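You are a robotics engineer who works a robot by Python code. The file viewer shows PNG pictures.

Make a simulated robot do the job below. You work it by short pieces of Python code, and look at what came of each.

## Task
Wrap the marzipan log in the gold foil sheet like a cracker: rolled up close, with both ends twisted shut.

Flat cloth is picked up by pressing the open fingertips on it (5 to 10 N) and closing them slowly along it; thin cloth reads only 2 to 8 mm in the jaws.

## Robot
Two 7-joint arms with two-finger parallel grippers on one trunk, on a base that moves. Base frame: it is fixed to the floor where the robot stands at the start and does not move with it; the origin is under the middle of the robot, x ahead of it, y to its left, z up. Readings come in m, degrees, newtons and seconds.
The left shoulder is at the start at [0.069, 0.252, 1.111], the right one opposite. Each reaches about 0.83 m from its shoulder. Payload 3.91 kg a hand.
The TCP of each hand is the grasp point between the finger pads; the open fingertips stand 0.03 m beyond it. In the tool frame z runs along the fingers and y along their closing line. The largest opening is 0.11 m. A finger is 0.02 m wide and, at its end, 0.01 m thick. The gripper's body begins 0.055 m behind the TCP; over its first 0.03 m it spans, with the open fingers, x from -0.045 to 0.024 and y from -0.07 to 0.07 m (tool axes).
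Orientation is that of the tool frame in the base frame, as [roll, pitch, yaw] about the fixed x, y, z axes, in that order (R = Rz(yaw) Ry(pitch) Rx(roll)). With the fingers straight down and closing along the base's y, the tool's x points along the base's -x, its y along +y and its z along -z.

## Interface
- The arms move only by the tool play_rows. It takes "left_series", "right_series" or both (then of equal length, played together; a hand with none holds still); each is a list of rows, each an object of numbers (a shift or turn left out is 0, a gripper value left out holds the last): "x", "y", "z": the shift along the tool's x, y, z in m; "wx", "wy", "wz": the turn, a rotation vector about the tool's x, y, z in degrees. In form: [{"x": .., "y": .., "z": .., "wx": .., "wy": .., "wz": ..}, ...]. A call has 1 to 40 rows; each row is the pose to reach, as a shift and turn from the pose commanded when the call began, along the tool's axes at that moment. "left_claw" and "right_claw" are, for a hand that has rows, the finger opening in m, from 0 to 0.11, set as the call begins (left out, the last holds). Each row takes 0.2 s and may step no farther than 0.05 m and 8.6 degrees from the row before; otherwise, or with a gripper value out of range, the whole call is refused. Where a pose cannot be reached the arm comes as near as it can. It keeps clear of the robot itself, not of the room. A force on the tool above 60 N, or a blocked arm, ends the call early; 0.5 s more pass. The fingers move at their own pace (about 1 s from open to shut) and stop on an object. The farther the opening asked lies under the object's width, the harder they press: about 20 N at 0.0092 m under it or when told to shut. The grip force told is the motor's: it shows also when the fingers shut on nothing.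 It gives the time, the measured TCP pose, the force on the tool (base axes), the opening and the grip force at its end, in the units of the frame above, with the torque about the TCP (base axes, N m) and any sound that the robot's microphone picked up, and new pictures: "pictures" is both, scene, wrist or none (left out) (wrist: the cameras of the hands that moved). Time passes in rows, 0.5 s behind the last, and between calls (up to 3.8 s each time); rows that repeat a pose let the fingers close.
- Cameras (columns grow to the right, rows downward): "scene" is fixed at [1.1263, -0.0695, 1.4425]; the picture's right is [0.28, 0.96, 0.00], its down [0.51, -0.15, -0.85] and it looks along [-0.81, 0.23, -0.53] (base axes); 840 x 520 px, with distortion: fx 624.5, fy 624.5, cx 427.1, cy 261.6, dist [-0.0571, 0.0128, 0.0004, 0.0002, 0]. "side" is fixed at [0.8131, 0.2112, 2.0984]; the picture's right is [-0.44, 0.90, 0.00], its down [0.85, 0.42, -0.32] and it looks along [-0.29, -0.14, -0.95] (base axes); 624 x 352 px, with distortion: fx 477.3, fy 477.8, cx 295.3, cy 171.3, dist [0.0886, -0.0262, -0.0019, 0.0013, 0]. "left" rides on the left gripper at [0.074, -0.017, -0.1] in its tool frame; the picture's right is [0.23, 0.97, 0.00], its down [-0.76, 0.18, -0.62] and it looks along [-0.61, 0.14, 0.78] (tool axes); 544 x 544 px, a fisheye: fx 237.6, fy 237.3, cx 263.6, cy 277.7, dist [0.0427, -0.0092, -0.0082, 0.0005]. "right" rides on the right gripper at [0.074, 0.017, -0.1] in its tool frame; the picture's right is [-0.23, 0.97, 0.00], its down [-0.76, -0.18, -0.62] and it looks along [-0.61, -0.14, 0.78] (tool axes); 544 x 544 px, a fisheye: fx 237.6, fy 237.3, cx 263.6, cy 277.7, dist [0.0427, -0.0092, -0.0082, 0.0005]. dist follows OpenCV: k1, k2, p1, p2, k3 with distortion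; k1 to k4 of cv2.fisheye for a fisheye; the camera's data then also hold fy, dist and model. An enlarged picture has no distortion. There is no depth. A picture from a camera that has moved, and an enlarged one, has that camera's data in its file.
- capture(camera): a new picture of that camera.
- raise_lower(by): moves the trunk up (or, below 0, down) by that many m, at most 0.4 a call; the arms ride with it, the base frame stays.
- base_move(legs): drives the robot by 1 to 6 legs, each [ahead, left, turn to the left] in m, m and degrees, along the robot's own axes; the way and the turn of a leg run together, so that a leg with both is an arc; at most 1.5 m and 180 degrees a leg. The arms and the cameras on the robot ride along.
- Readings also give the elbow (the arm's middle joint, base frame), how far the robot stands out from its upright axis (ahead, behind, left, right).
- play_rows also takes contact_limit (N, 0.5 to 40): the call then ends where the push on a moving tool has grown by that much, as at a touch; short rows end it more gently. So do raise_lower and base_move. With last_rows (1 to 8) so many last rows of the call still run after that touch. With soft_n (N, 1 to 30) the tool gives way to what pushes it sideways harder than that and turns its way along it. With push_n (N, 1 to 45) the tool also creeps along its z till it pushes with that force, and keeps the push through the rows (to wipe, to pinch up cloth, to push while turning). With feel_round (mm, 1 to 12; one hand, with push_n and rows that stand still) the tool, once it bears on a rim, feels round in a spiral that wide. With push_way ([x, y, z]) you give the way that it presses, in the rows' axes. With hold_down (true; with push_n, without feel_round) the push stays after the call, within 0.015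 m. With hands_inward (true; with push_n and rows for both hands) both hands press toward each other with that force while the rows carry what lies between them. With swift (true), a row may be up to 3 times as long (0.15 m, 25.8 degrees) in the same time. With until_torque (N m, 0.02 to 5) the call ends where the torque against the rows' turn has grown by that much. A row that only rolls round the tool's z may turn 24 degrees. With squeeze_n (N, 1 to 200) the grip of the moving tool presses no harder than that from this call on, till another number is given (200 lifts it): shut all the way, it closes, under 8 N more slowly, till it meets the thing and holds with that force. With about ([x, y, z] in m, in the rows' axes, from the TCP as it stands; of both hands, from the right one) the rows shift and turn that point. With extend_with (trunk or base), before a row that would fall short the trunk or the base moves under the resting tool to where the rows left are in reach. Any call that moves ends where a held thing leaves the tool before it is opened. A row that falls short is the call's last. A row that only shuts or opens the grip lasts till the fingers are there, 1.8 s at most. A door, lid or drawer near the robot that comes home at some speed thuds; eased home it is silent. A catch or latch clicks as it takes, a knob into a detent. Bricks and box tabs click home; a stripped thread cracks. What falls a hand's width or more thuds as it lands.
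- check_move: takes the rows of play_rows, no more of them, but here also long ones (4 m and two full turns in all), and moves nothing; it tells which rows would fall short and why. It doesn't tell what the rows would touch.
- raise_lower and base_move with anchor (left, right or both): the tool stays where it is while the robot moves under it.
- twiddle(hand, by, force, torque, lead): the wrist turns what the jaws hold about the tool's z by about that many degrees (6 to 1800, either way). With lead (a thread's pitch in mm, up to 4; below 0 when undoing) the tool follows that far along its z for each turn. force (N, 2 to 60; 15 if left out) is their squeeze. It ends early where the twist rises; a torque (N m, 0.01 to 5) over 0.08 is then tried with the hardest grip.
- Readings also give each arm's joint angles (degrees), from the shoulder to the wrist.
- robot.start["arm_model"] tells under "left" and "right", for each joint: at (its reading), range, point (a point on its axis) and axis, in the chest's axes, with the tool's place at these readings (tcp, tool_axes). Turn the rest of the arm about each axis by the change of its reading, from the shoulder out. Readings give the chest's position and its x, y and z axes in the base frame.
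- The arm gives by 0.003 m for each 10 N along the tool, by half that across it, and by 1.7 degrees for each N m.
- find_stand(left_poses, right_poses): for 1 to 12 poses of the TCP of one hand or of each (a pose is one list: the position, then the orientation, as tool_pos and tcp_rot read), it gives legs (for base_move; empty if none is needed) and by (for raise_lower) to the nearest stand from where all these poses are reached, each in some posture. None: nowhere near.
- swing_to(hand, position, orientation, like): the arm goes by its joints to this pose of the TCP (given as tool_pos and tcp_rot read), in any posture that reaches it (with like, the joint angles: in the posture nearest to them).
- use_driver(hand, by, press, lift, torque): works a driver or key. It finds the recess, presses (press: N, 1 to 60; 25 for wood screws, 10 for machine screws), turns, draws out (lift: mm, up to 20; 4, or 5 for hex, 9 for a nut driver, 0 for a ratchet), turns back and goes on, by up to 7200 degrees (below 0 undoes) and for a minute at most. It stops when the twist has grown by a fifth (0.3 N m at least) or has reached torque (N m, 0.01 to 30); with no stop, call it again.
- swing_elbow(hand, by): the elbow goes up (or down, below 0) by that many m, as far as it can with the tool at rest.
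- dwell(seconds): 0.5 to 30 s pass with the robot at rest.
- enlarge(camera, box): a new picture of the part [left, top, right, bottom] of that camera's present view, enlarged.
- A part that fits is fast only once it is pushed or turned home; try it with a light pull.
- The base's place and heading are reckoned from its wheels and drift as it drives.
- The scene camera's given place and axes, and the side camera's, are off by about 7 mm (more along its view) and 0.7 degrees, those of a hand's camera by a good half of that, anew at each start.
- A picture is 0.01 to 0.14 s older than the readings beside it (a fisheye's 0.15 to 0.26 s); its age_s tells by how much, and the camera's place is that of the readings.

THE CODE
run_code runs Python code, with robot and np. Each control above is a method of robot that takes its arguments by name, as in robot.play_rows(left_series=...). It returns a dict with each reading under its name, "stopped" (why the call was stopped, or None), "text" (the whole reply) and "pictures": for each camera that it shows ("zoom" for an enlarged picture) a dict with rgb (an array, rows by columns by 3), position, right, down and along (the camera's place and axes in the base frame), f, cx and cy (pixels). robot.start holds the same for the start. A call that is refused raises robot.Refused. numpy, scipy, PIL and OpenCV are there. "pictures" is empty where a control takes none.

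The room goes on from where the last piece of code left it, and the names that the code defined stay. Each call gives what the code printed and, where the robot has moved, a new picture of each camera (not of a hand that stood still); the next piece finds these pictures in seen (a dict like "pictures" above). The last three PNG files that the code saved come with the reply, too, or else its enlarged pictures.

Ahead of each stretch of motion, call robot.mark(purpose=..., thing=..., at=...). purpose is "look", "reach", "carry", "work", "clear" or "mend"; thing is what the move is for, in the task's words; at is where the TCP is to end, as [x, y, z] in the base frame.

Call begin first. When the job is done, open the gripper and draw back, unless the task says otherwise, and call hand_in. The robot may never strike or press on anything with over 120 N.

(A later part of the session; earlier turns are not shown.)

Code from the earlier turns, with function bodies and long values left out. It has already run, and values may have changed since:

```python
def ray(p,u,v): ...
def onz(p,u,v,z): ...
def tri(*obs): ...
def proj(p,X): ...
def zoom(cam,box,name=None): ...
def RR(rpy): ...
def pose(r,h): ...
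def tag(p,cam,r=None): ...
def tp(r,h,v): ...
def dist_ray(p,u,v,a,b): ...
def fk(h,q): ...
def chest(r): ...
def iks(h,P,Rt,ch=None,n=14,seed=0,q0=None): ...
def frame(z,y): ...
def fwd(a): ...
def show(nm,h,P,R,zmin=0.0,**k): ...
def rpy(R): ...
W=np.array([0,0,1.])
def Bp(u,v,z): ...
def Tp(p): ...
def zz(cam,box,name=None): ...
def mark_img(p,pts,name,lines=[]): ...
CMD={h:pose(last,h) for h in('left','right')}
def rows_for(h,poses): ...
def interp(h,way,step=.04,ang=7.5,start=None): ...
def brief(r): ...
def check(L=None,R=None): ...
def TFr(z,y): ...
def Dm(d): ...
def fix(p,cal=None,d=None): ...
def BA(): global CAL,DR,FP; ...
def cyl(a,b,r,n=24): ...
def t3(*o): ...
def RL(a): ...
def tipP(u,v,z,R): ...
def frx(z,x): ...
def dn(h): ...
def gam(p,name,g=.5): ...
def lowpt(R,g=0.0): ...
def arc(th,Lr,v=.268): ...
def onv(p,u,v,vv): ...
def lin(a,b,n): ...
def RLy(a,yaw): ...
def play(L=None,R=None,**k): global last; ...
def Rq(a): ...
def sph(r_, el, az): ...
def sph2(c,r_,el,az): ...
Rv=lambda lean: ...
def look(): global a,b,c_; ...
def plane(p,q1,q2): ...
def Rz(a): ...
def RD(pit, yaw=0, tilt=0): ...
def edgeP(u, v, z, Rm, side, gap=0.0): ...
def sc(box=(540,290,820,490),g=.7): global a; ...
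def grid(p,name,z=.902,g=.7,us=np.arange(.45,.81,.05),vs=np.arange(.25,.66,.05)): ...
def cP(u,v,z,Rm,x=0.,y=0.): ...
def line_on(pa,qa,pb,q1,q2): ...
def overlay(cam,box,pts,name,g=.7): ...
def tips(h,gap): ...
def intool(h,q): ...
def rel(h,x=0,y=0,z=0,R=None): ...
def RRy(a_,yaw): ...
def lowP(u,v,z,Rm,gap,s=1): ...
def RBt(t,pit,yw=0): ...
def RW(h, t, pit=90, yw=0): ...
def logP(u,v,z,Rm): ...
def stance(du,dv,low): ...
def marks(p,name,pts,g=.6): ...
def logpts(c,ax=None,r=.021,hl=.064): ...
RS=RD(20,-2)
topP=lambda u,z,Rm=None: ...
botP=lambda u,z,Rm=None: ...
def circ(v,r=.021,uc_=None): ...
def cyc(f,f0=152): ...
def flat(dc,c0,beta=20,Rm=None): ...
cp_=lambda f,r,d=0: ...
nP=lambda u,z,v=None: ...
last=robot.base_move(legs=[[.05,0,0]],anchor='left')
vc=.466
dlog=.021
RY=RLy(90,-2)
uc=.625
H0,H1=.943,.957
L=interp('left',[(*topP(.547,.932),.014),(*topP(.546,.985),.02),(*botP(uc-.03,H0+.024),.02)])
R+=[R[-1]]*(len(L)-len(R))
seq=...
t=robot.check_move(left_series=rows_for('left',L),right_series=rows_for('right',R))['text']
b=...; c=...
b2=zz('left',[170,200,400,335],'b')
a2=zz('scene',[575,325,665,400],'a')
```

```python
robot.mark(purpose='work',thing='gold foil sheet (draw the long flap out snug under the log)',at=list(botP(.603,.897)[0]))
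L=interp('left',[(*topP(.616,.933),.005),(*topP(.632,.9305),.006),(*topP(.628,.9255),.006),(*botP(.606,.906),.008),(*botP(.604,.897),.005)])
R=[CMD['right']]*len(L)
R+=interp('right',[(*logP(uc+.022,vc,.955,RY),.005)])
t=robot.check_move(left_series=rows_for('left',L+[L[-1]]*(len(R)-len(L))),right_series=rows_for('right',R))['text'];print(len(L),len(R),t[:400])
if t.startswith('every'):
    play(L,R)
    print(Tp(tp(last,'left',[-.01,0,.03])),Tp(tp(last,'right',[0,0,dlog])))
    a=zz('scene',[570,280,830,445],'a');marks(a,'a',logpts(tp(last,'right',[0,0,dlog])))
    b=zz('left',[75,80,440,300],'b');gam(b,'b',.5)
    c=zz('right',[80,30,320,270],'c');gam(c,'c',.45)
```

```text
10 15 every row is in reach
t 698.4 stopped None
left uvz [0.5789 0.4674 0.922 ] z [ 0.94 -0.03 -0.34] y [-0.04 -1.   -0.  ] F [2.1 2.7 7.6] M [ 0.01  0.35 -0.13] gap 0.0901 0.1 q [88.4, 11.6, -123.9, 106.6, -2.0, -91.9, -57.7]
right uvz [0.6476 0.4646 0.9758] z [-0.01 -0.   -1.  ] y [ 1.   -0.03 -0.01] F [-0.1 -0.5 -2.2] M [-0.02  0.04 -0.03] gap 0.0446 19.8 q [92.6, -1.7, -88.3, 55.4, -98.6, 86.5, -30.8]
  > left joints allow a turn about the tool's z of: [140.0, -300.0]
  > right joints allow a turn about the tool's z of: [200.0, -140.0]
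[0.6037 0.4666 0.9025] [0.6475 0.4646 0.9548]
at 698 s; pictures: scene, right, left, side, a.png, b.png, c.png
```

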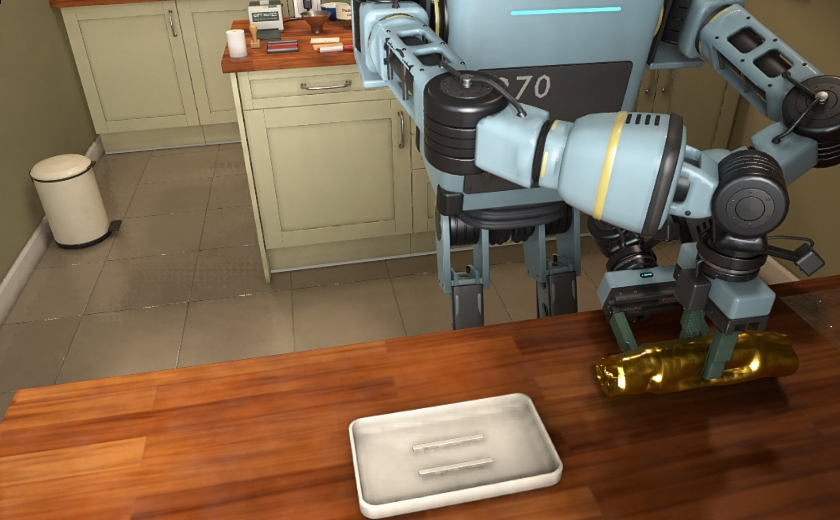

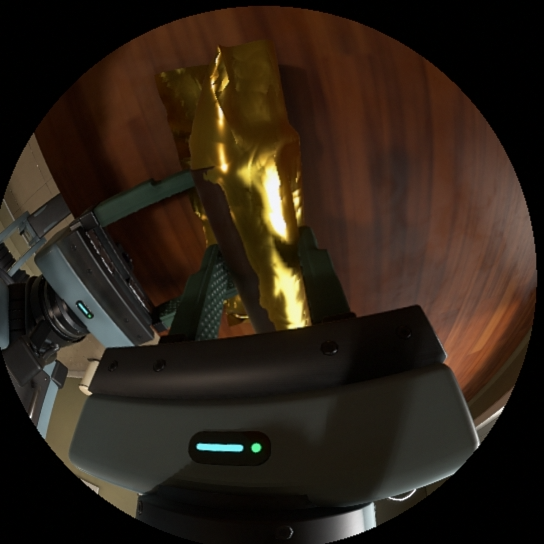

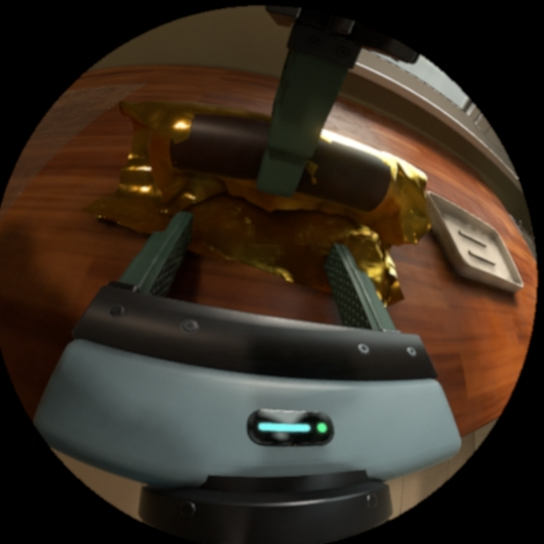

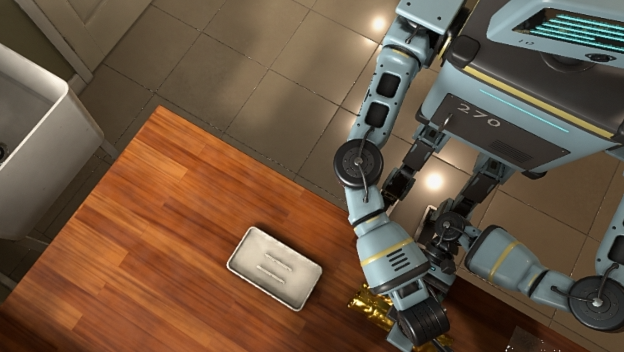

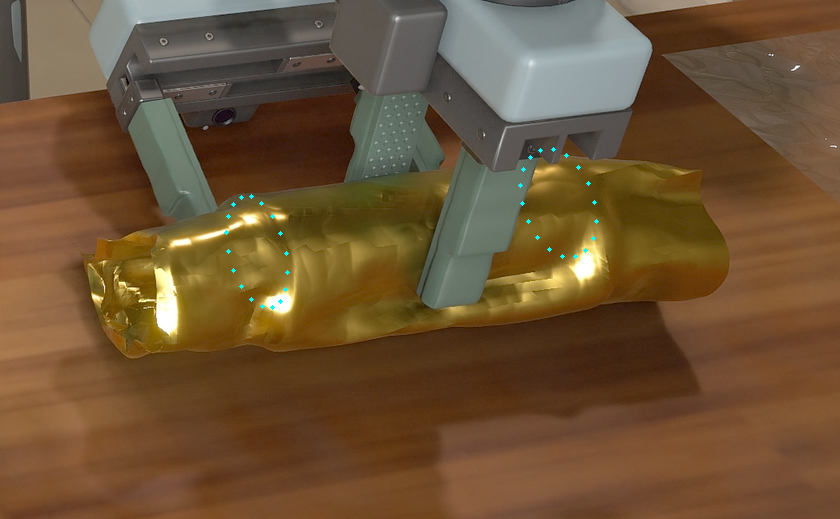

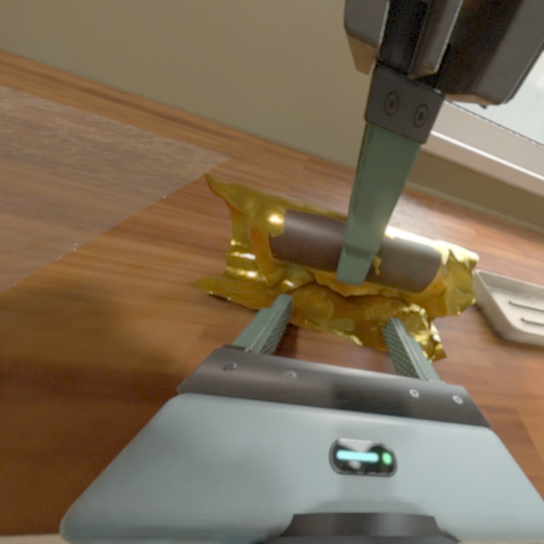

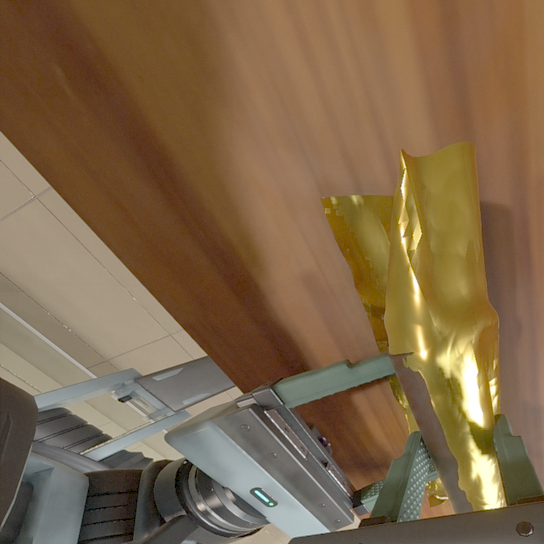

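```python
b=zz('left',[140,95,290,225],'b');gam(b,'b',.5)
a=zz('left',[280,115,440,255],'a');gam(a,'a',.5)
c=zz('right',[170,130,310,340],'c');gam(c,'c',.45)
```

```text
at 698 s; pictures: b.png, a.png, c.png
```

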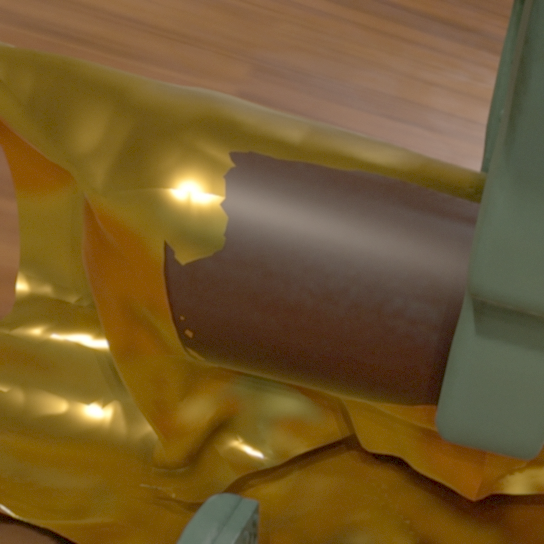

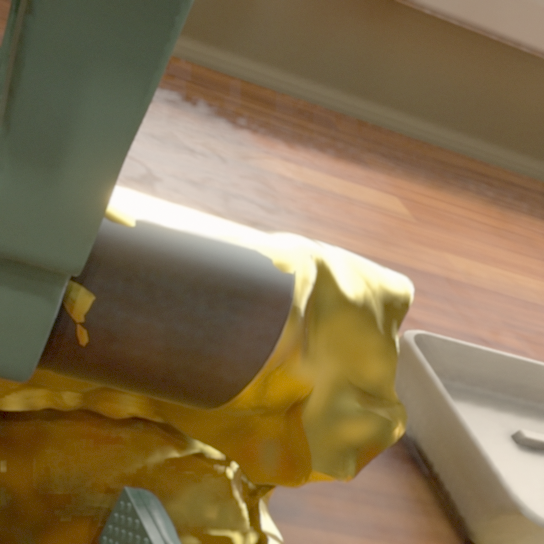

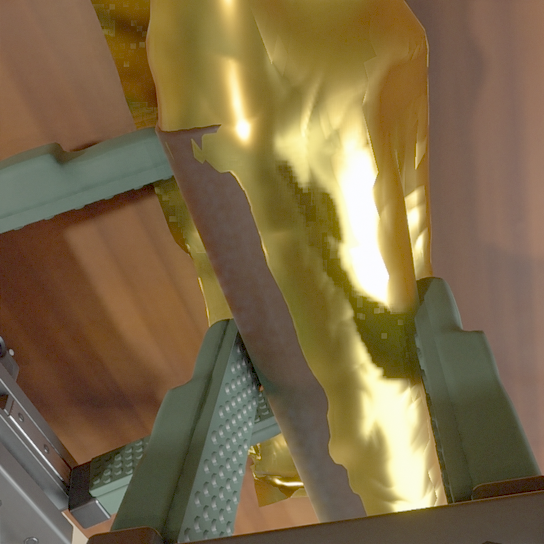

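```python
b=zz('left',[75,170,420,320],'b');grid(b,'b',us=np.arange(.57,.64,.02),vs=np.array([.37,.42,.47,.52,.57]),g=.5)
c=zz('right',[130,30,310,260],'c');grid(c,'c',us=np.arange(.57,.64,.02),vs=np.array([.52,.55,.58]),g=.5)
```

```text
at 698 s; pictures: b.png, c.png
```

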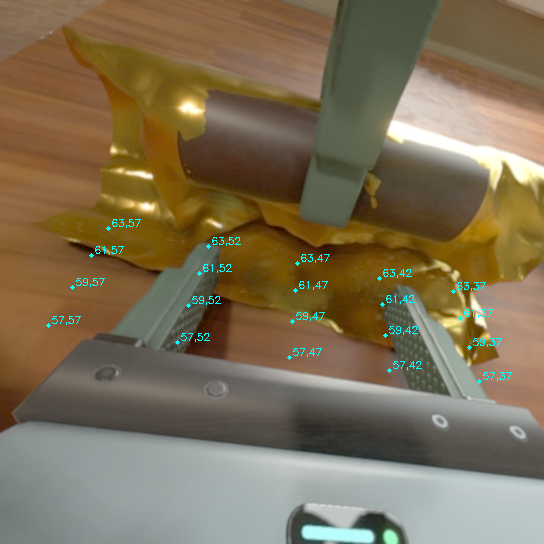

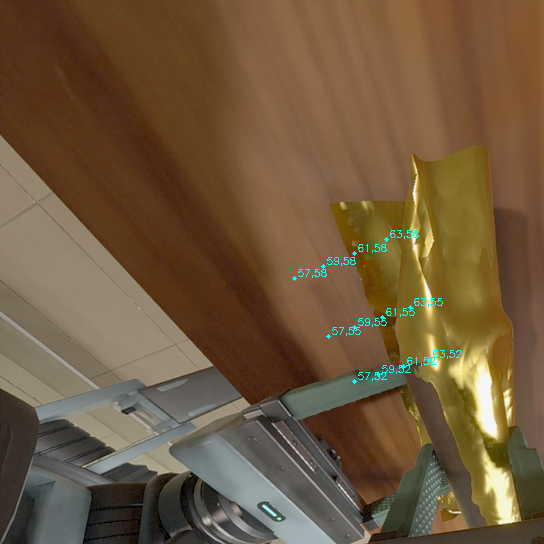

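```python
uc=.647;RS2=RD(28,-2)
robot.mark(purpose='work',thing='gold foil sheet (draw the long flap out snug under the log)',at=list(botP(.597,.897,RS2)[0]))
L=interp('left',[(*botP(.607,.909,RD(24,-2)),.012),(*botP(.619,.908,RS2),.008),(*botP(.619,.897,RS2),.005),(*botP(.597,.897,RS2),.004)])
t=robot.check_move(left_series=rows_for('left',L))['text'];print(len(L),t[:400])
if t.startswith('every'):
    play(L,None)
    print(Tp(tp(last,'left',[-.01,0,.03])),Tp(tp(last,'right',[0,0,dlog])))
    a=zz('scene',[570,280,830,445],'a');marks(a,'a',logpts(tp(last,'right',[0,0,dlog])))
    b=zz('left',[75,90,440,320],'b');grid(b,'b',us=np.arange(.55,.64,.02),vs=np.array([.37,.42,.47,.52,.57]),g=.5)
```

```text
13 every row is in reach
t 701.3 stopped None
left uvz [0.5762 0.4662 0.9232] z [ 0.89 -0.03 -0.46] y [-0.04 -1.   -0.  ] F [ 0.9 -0.4  2.2] M [-0.06 -0.06  0.01] gap 0.0901 0.0 q [90.4, 13.1, -121.4, 109.2, 5.7, -88.4, -60.3]
right uvz [0.6473 0.4646 0.9762] z [-0.01 -0.   -1.  ] y [ 1.   -0.03 -0.01] F [ 0.3 -0.2 -1.7] M [0.02 0.01 0.01] gap 0.0446 20.0 q [92.7, -1.6, -88.3, 55.7, -98.6, 86.6, -30.6]
  > left joints allow a turn about the tool's z of: [140.0, -280.0]
[0.5983 0.4654 0.9006] [0.6472 0.4645 0.9552]
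at 701 s; pictures: scene, left, side, a.png, b.png
```

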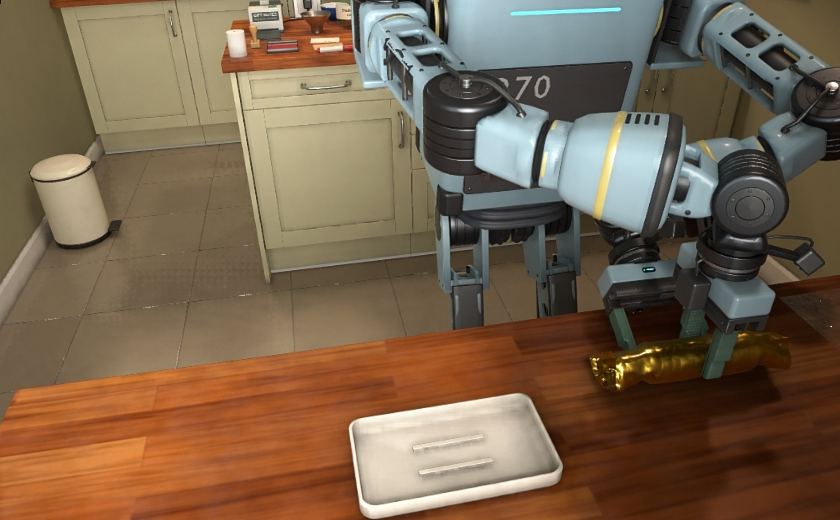

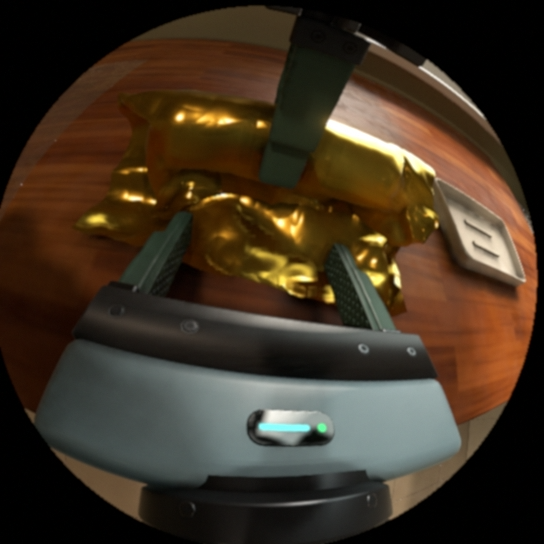

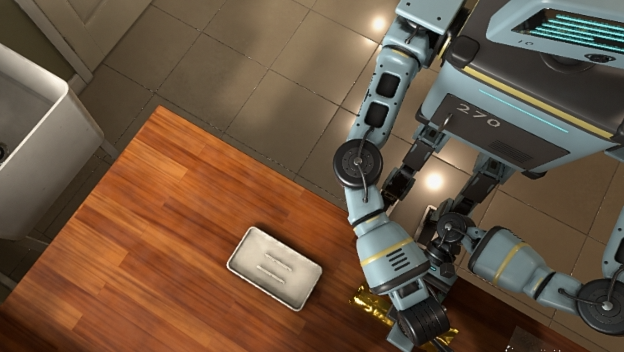

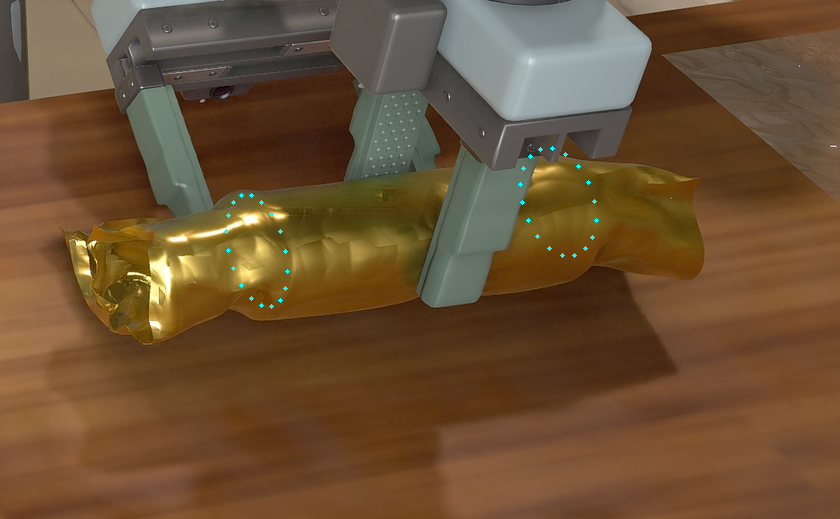

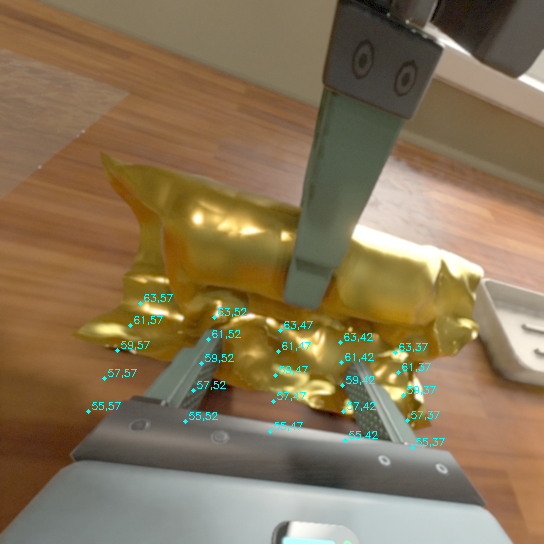

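```python
robot.mark(purpose='carry',thing='marzipan log in its foil (set down on the long flap)',at=list(logP(uc,vc,.9225,RY)[0]))
R=interp('right',[(*logP(uc,vc,.9225,RY),.005)])
L=interp('left',[(*botP(.595,.895,RS2),.002),(*botP(.583,.895,RS2),.002)])
play(L,R)
print(Tp(tp(last,'left',[-.01,0,.03])),Tp(tp(last,'right',[0,0,dlog])))
a=zz('scene',[570,290,830,455],'a');marks(a,'a',logpts(tp(last,'right',[0,0,dlog])))
b=zz('left',[95,90,420,320],'b');grid(b,'b',us=np.arange(.55,.64,.02),vs=np.array([.37,.42,.47,.52,.57]),g=.5)
c=zz('right',[100,30,330,260],'c');gam(c,'c',.45)
```

```text
t 703.3 stopped None
left uvz [0.5616 0.4666 0.924 ] z [ 0.89 -0.03 -0.45] y [-0.04 -1.   -0.  ] F [ 2.1 -0.7  6.6] M [-0.09 -0.19  0.06] gap 0.0901 0.2 q [89.6, 13.0, -121.7, 111.2, 4.8, -91.1, -59.7]
right uvz [0.6476 0.4669 0.9438] z [-0.01 -0.   -1.  ] y [ 1.   -0.03 -0.01] F [-1.1  0.1 -2. ] M [-0.    0.05 -0.01] gap 0.0446 19.9 q [90.0, -3.0, -89.7, 52.5, -99.9, 83.8, -32.0]
  > left joints allow a turn about the tool's z of: [140.0, -280.0]
  > right joints allow a turn about the tool's z of: [210.0, -140.0]
[0.5838 0.4659 0.9015] [0.6474 0.4669 0.9228]
at 703 s; pictures: scene, right, left, side, a.png, b.png, c.png
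```

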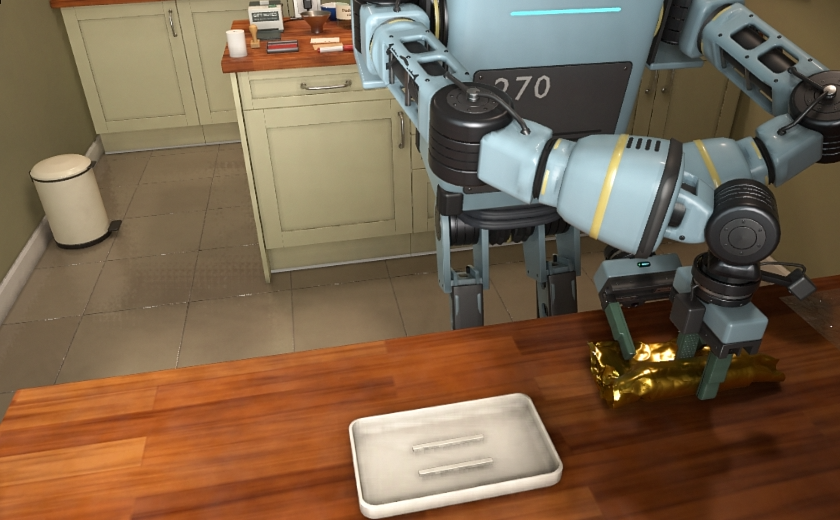

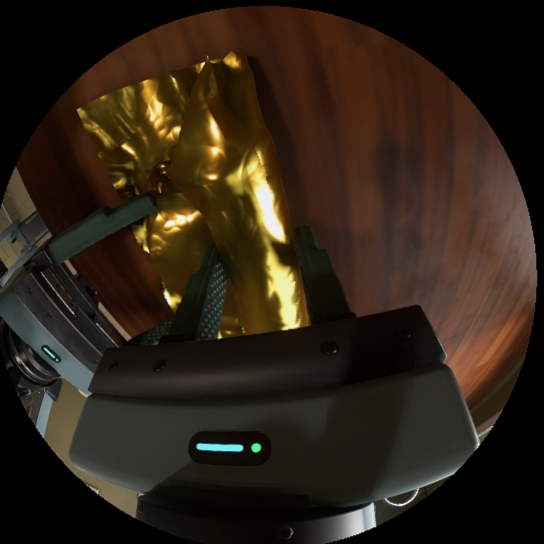

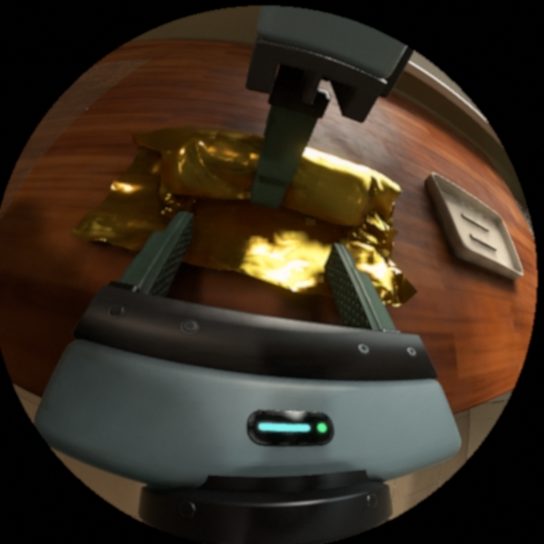

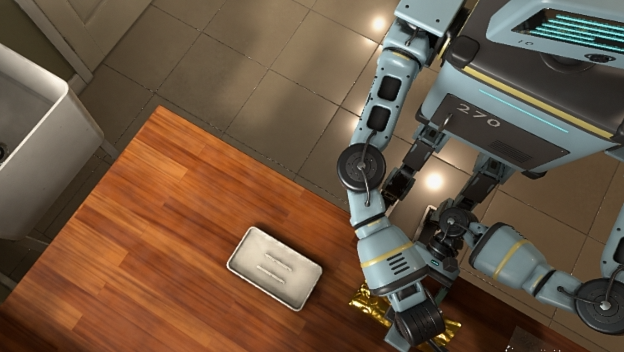

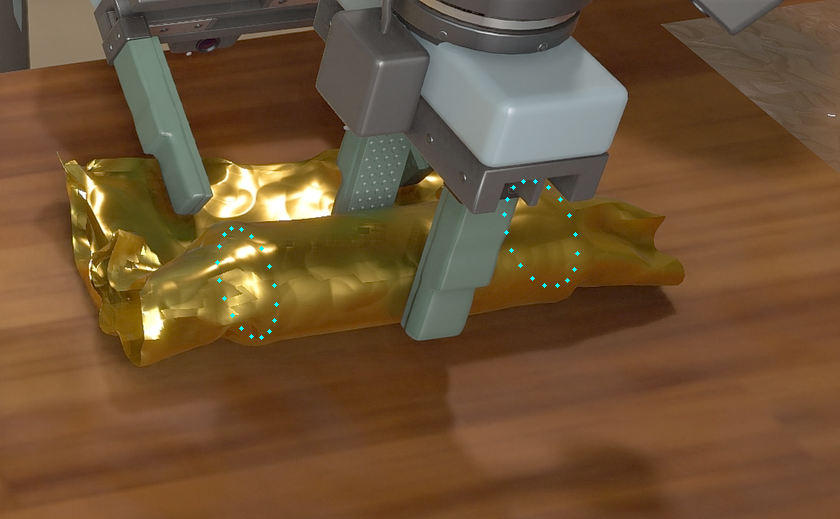

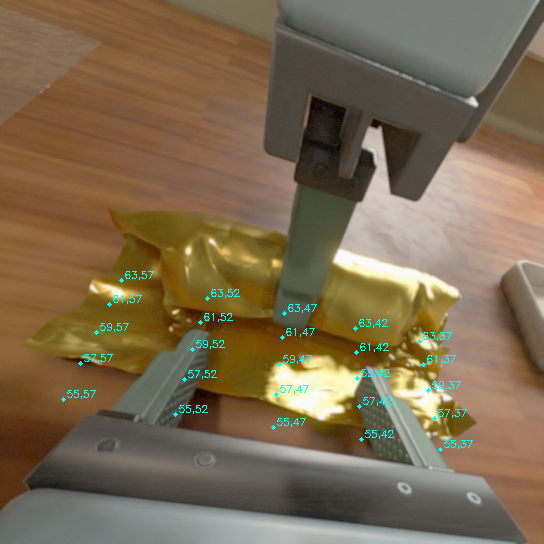

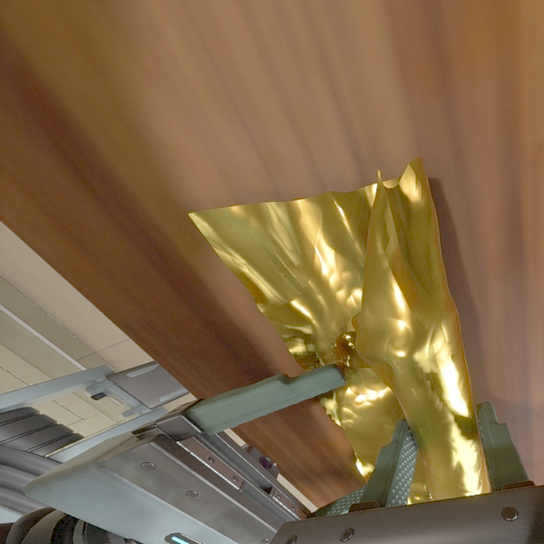

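```python
robot.mark(purpose='clear',thing='marzipan log in its foil',at=list(tipP(.64,.30,1.0,RD(88,40))[0]))
RH=RD(88,20)
R=[logP(uc,vc,.921,RY)]*2+interp('right',[(*tipP(uc,vc,.965,RY),.014),(*tipP(.65,.42,1.0,RD(90,70)),.03),(*tipP(.63,.27,1.0,RH),.03)],start=logP(uc,vc,.921,RY),ang=8.2)
L=[CMD['left']]*7+interp('left',[(*botP(.585,.915,RS2),.012),(*botP(.60,.962,RD(22,-2)),.018)])
n=max(len(L),len(R))
t=robot.check_move(left_series=rows_for('left',L+[L[-1]]*(n-len(L))),right_series=rows_for('right',R+[R[-1]]*(n-len(R))))['text'];print(len(L),len(R),t[:400])
if t.startswith('every'):
    play(L,R,right_claw=.056)
    a=zz('scene',[570,290,830,455],'a');marks(a,'a',logpts(Bp(uc,vc,.923)))
    b=zz('side',[335,245,475,351],'b');marks(b,'b',logpts(Bp(uc,vc,.923)))
```

```text
12 16 every row is in reach
t 707.1 stopped None
left uvz [0.5737 0.467  0.9876] z [ 0.93 -0.03 -0.37] y [-0.04 -1.   -0.  ] F [-0.1  0.1 -0.9] M [ 0.01  0.02 -0.03] gap 0.0901 0.1 q [95.6, 14.1, -119.4, 115.9, 6.0, -94.5, -61.6]
right uvz [0.628  0.2703 1.0313] z [ 0.03  0.01 -1.  ] y [ 0.34 -0.94 -0.  ] F [ 0.3 -0.4 -0.1] M [ 0.    0.   -0.01] gap 0.0558 0.0 q [92.9, 32.1, -80.7, 88.2, -98.7, 92.9, 35.3]
  > left joints allow a turn about the tool's z of: [140.0, -290.0]
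  > right joints allow a turn about the tool's z of: [140.0, -200.0]
at 707 s; pictures: scene, right, left, side, a.png, b.png
```

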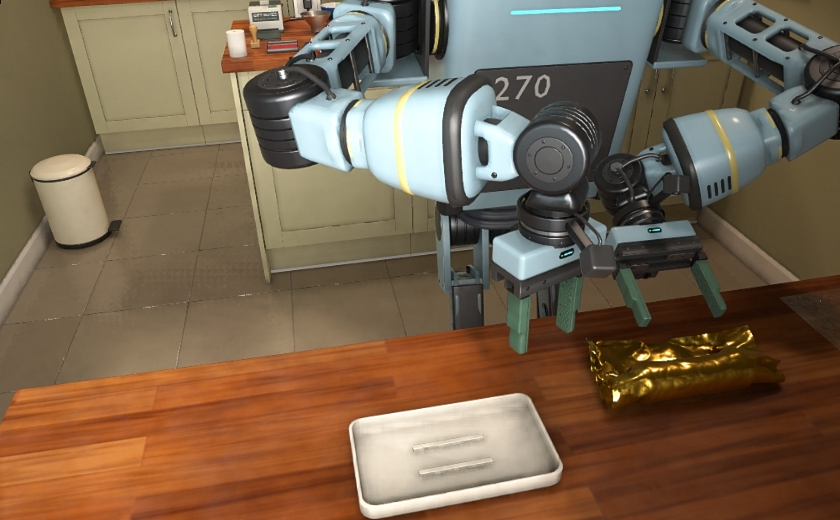

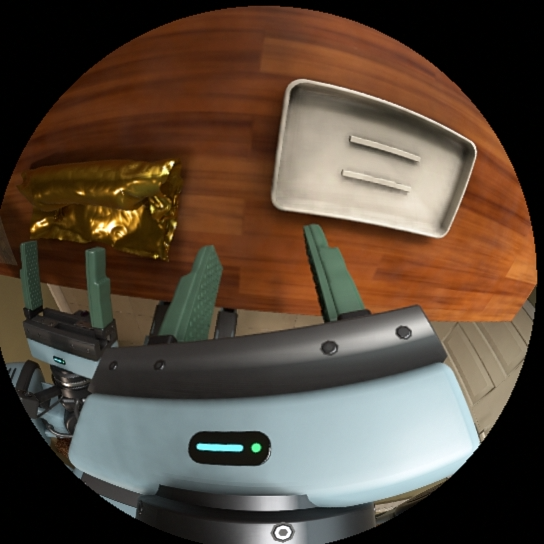

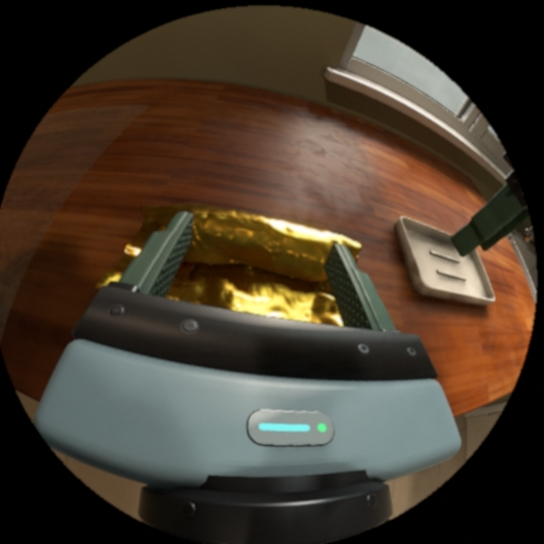

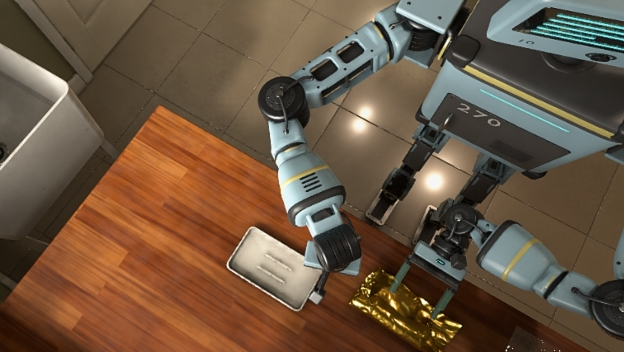

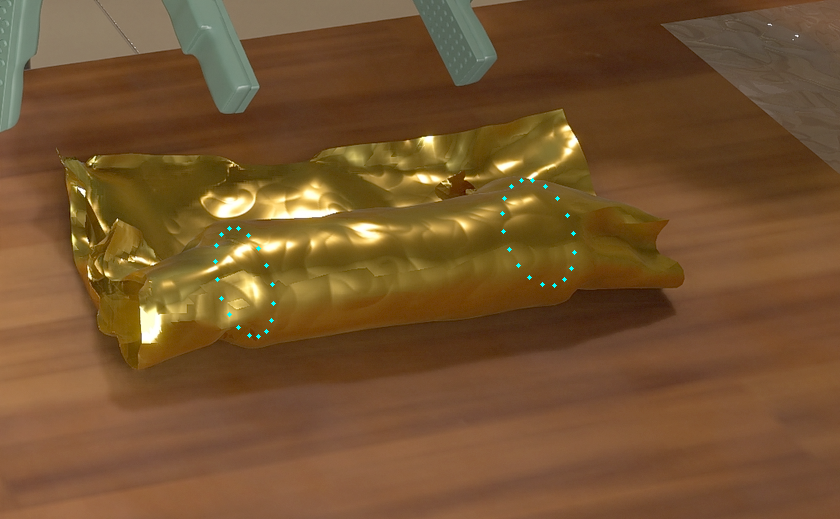

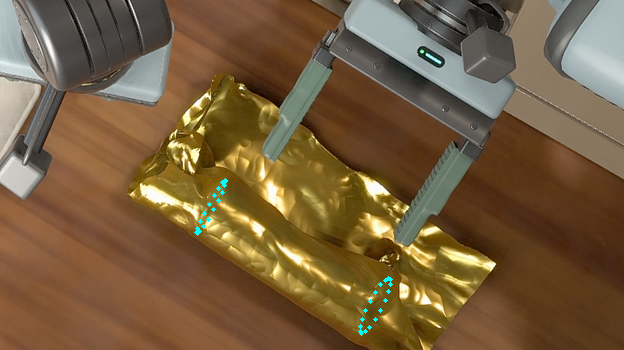

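```python
def fl(c,s,z0=.9415):  # log centre c, contact s behind the fingertip
    return botP(c+.0077+s*.94,z0-s*.342)
robot.mark(purpose='work',thing='marzipan log (roll it up in the foil)',at=list(fl(.603,0)[0]))
pa=fl(.647,.044)
L=interp('left',[(pa[0]+W*.025,RS,.025),(pa[0]+W*.008,RS,.01),(*pa,.004),(*fl(.603,.0),.007)])
t=robot.check_move(left_series=rows_for('left',L))['text'];print(len(L),t[:400])
if t.startswith('every'):
    play(L,None)
    print(Tp(tp(last,'left',[-.01,0,.03])))
    a=zz('scene',[560,280,820,445],'a');marks(a,'a',logpts(Bp(.603,vc,.923)))
    b=zz('side',[335,235,475,351],'b');marks(b,'b',logpts(Bp(.603,vc,.923)))
```

```text
21 every row is in reach
t 711.6 stopped None
left uvz [0.5851 0.4652 0.9654] z [ 0.94 -0.03 -0.33] y [-0.04 -1.   -0.  ] F [-0.4 -1.8  0.5] M [-0.01 -0.02  0.03] gap 0.0901 0.1 q [92.9, 13.0, -121.2, 111.3, 1.6, -93.4, -60.3]
right uvz [0.6279 0.2698 1.0311] z [ 0.03  0.01 -1.  ] y [ 0.34 -0.94 -0.  ] F [-0.3  0.1  0.1] M [-0.01  0.01 -0.03] gap 0.0558 0.1 q [93.0, 32.1, -80.7, 88.3, -98.6, 92.9, 35.2]
  > left joints allow a turn about the tool's z of: [140.0, -300.0]
[0.61   0.4643 0.946 ]
at 712 s; pictures: scene, left, side, a.png, b.png
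```

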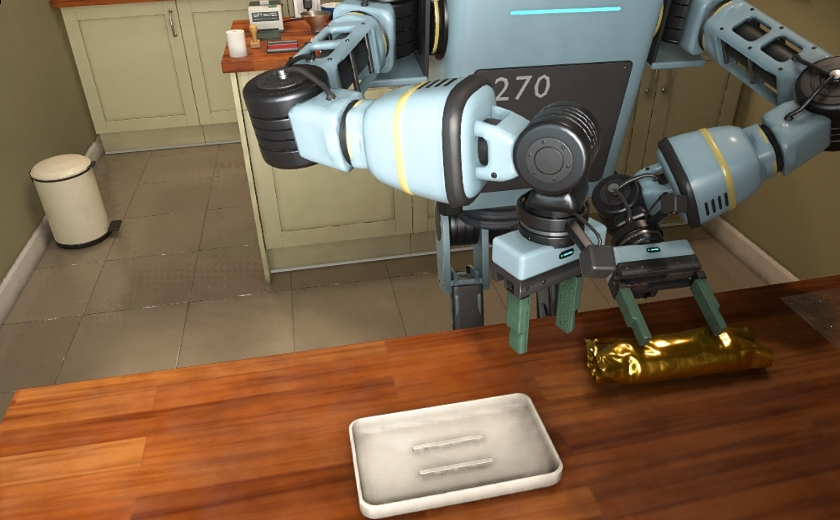

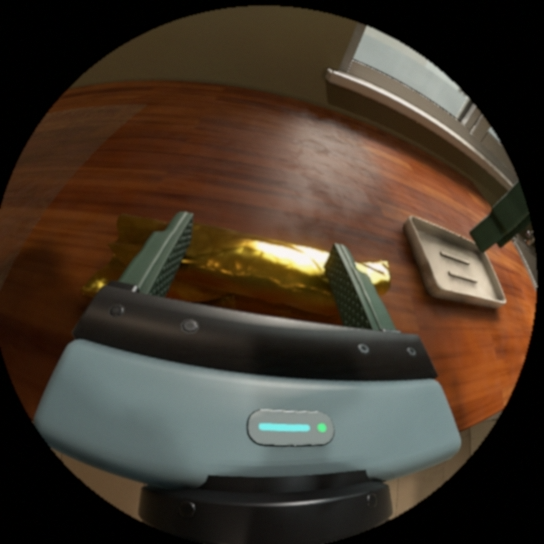

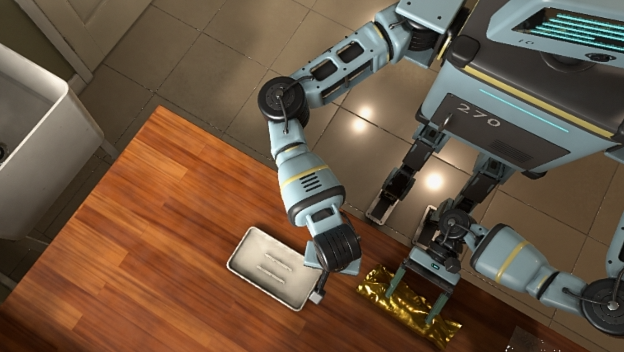

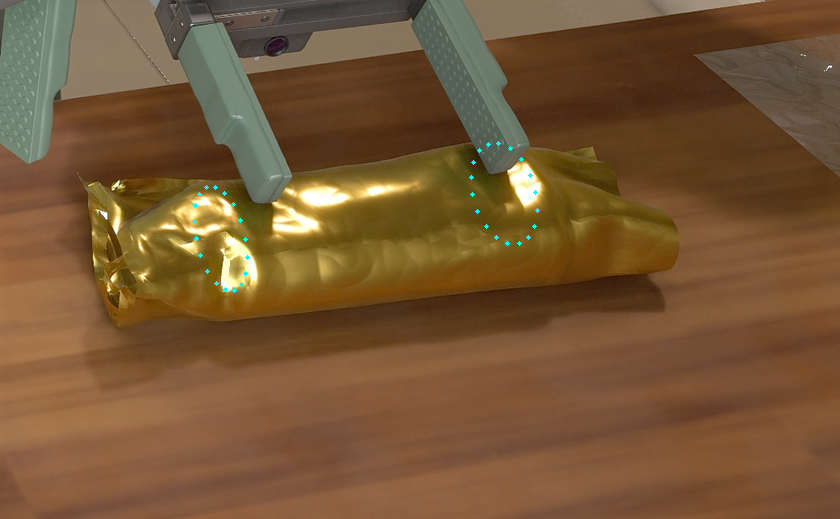

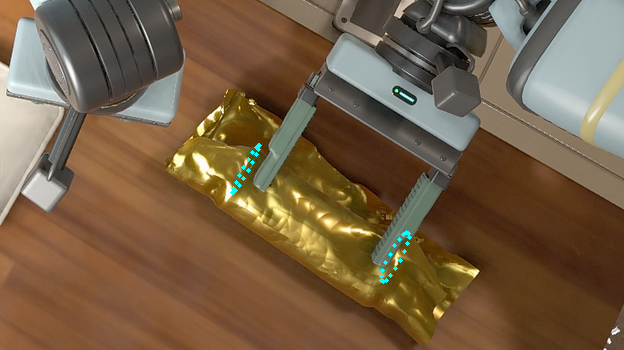

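```python
robot.mark(purpose='work',thing='marzipan log (roll it up in the foil)',at=list(fl(.566,0,.937)[0]))
pa=fl(.615,.048,.9385)
L=interp('left',[(*botP(.615,.958),.012),(pa[0]+W*.028,RS,.025),(pa[0]+W*.008,RS,.01),(*pa,.004),(*fl(.566,0,.937),.007)])
t=robot.check_move(left_series=rows_for('left',L))['text'];print(len(L),t[:400])
if t.startswith('every'):
    play(L,None)
    print(Tp(tp(last,'left',[-.01,0,.03])))
    a=zz('scene',[545,260,805,425],'a');marks(a,'a',logpts(Bp(.567,vc,.923)))
    b=zz('side',[335,225,485,345],'b');marks(b,'b',logpts(Bp(.567,vc,.923)))
```

```text
23 every row is in reach
t 717.0 stopped None
left uvz [0.5495 0.4673 0.9605] z [ 0.95 -0.03 -0.33] y [-0.03 -1.   -0.01] F [0.5 0.8 3.8] M [ 0.07 -0.1   0.  ] gap 0.0901 0.1 q [90.9, 12.5, -122.2, 116.3, -0.4, -100.0, -59.7]
right uvz [0.6279 0.2698 1.0313] z [ 0.03  0.01 -1.  ] y [ 0.34 -0.94 -0.  ] F [0.5 0.1 0.3] M [0.01 0.   0.04] gap 0.0558 0.0 q [93.1, 32.1, -80.6, 88.3, -98.6, 93.0, 35.2]
  > left joints allow a turn about the tool's z of: [140.0, -300.0]
[0.5746 0.4666 0.9413]
at 717 s; pictures: scene, left, side, a.png, b.png
```

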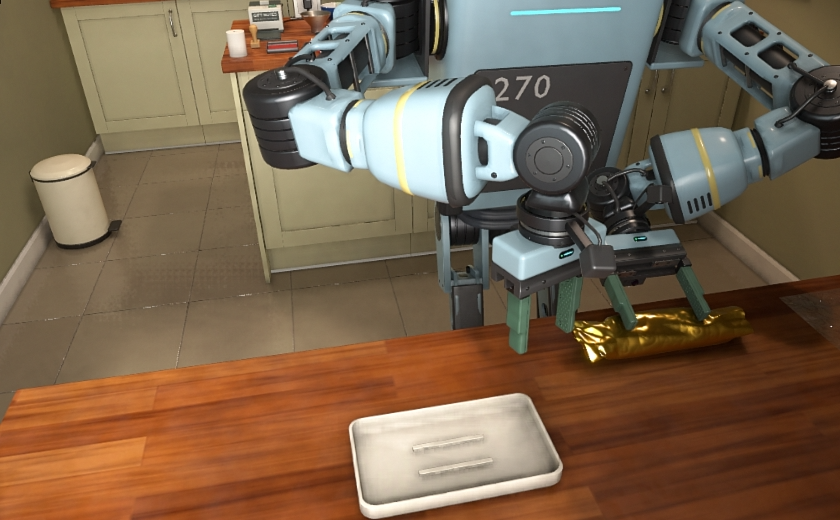

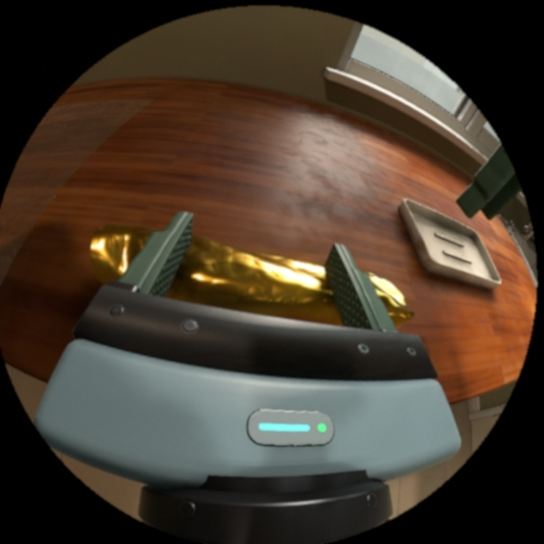

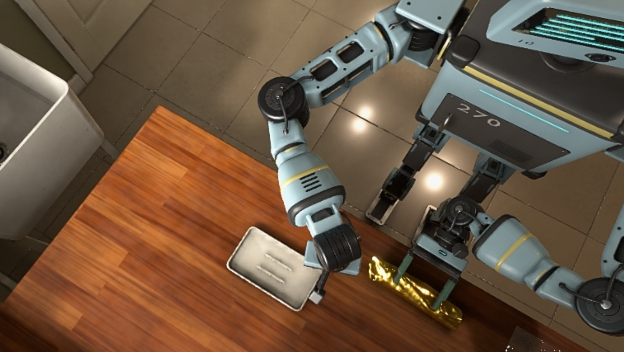

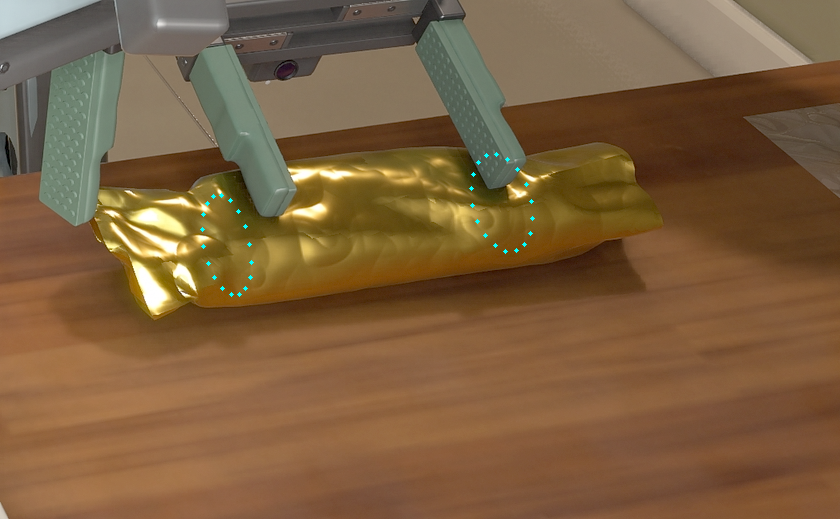

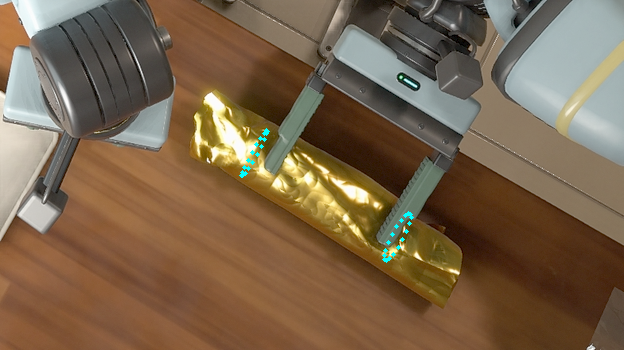

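```python
a=zz('scene',[545,260,805,425],'a');gam(a,'a',.7)
b=zz('side',[335,225,485,345],'b');gam(b,'b',.7)
c=tag(robot.capture(camera='right')['pictures']['right'],'right');gam(c,'c',.7)
print(a['rgb'].shape,b['rgb'].shape)
```

```text
(519, 840, 3) (350, 624, 3)
at 717 s; pictures: a.png, b.png, c.png
```

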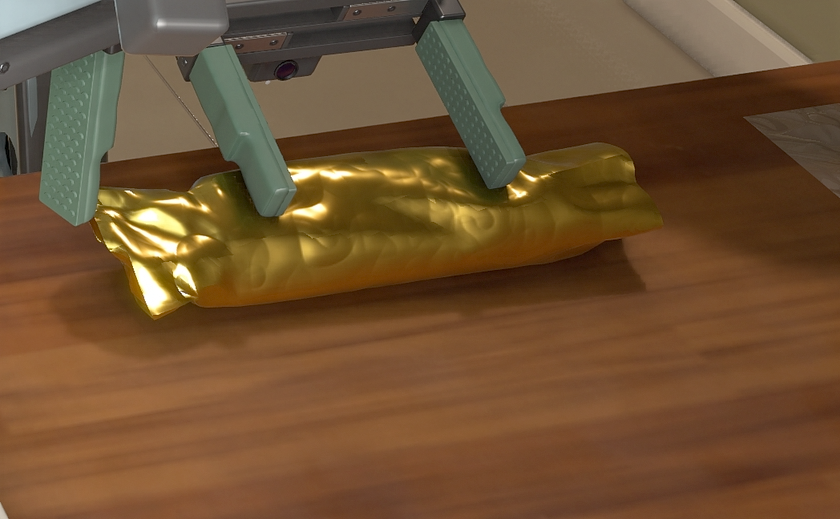

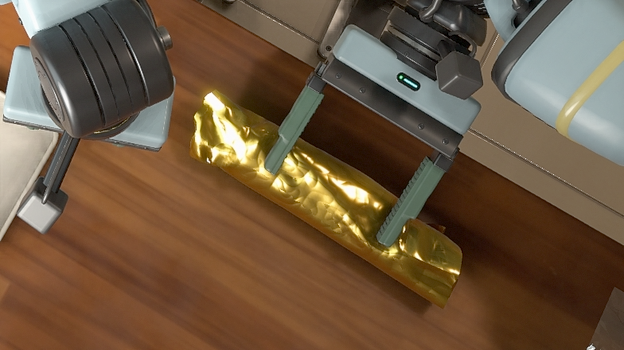

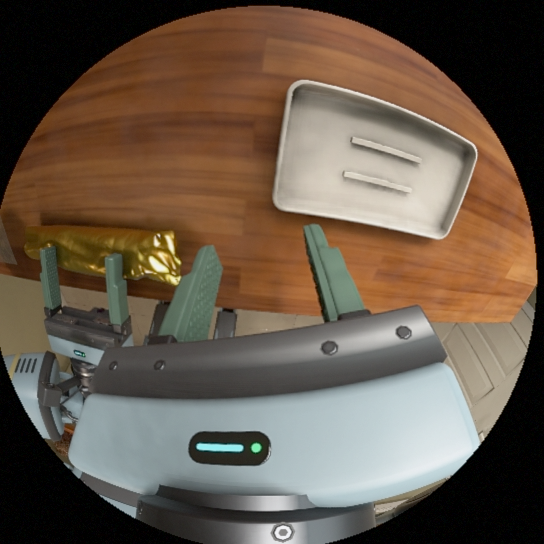

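```python
c=zz('right',[10,190,210,330],'c');gam(c,'c',.7)
d=tag(robot.capture(camera='left')['pictures']['left'],'left');gam(d,'d',.7)
marks(b,'b',logpts(Bp(.568,.466,.923),hl=.07))
```

```text
at 717 s; pictures: c.png, d.png, b.png
```

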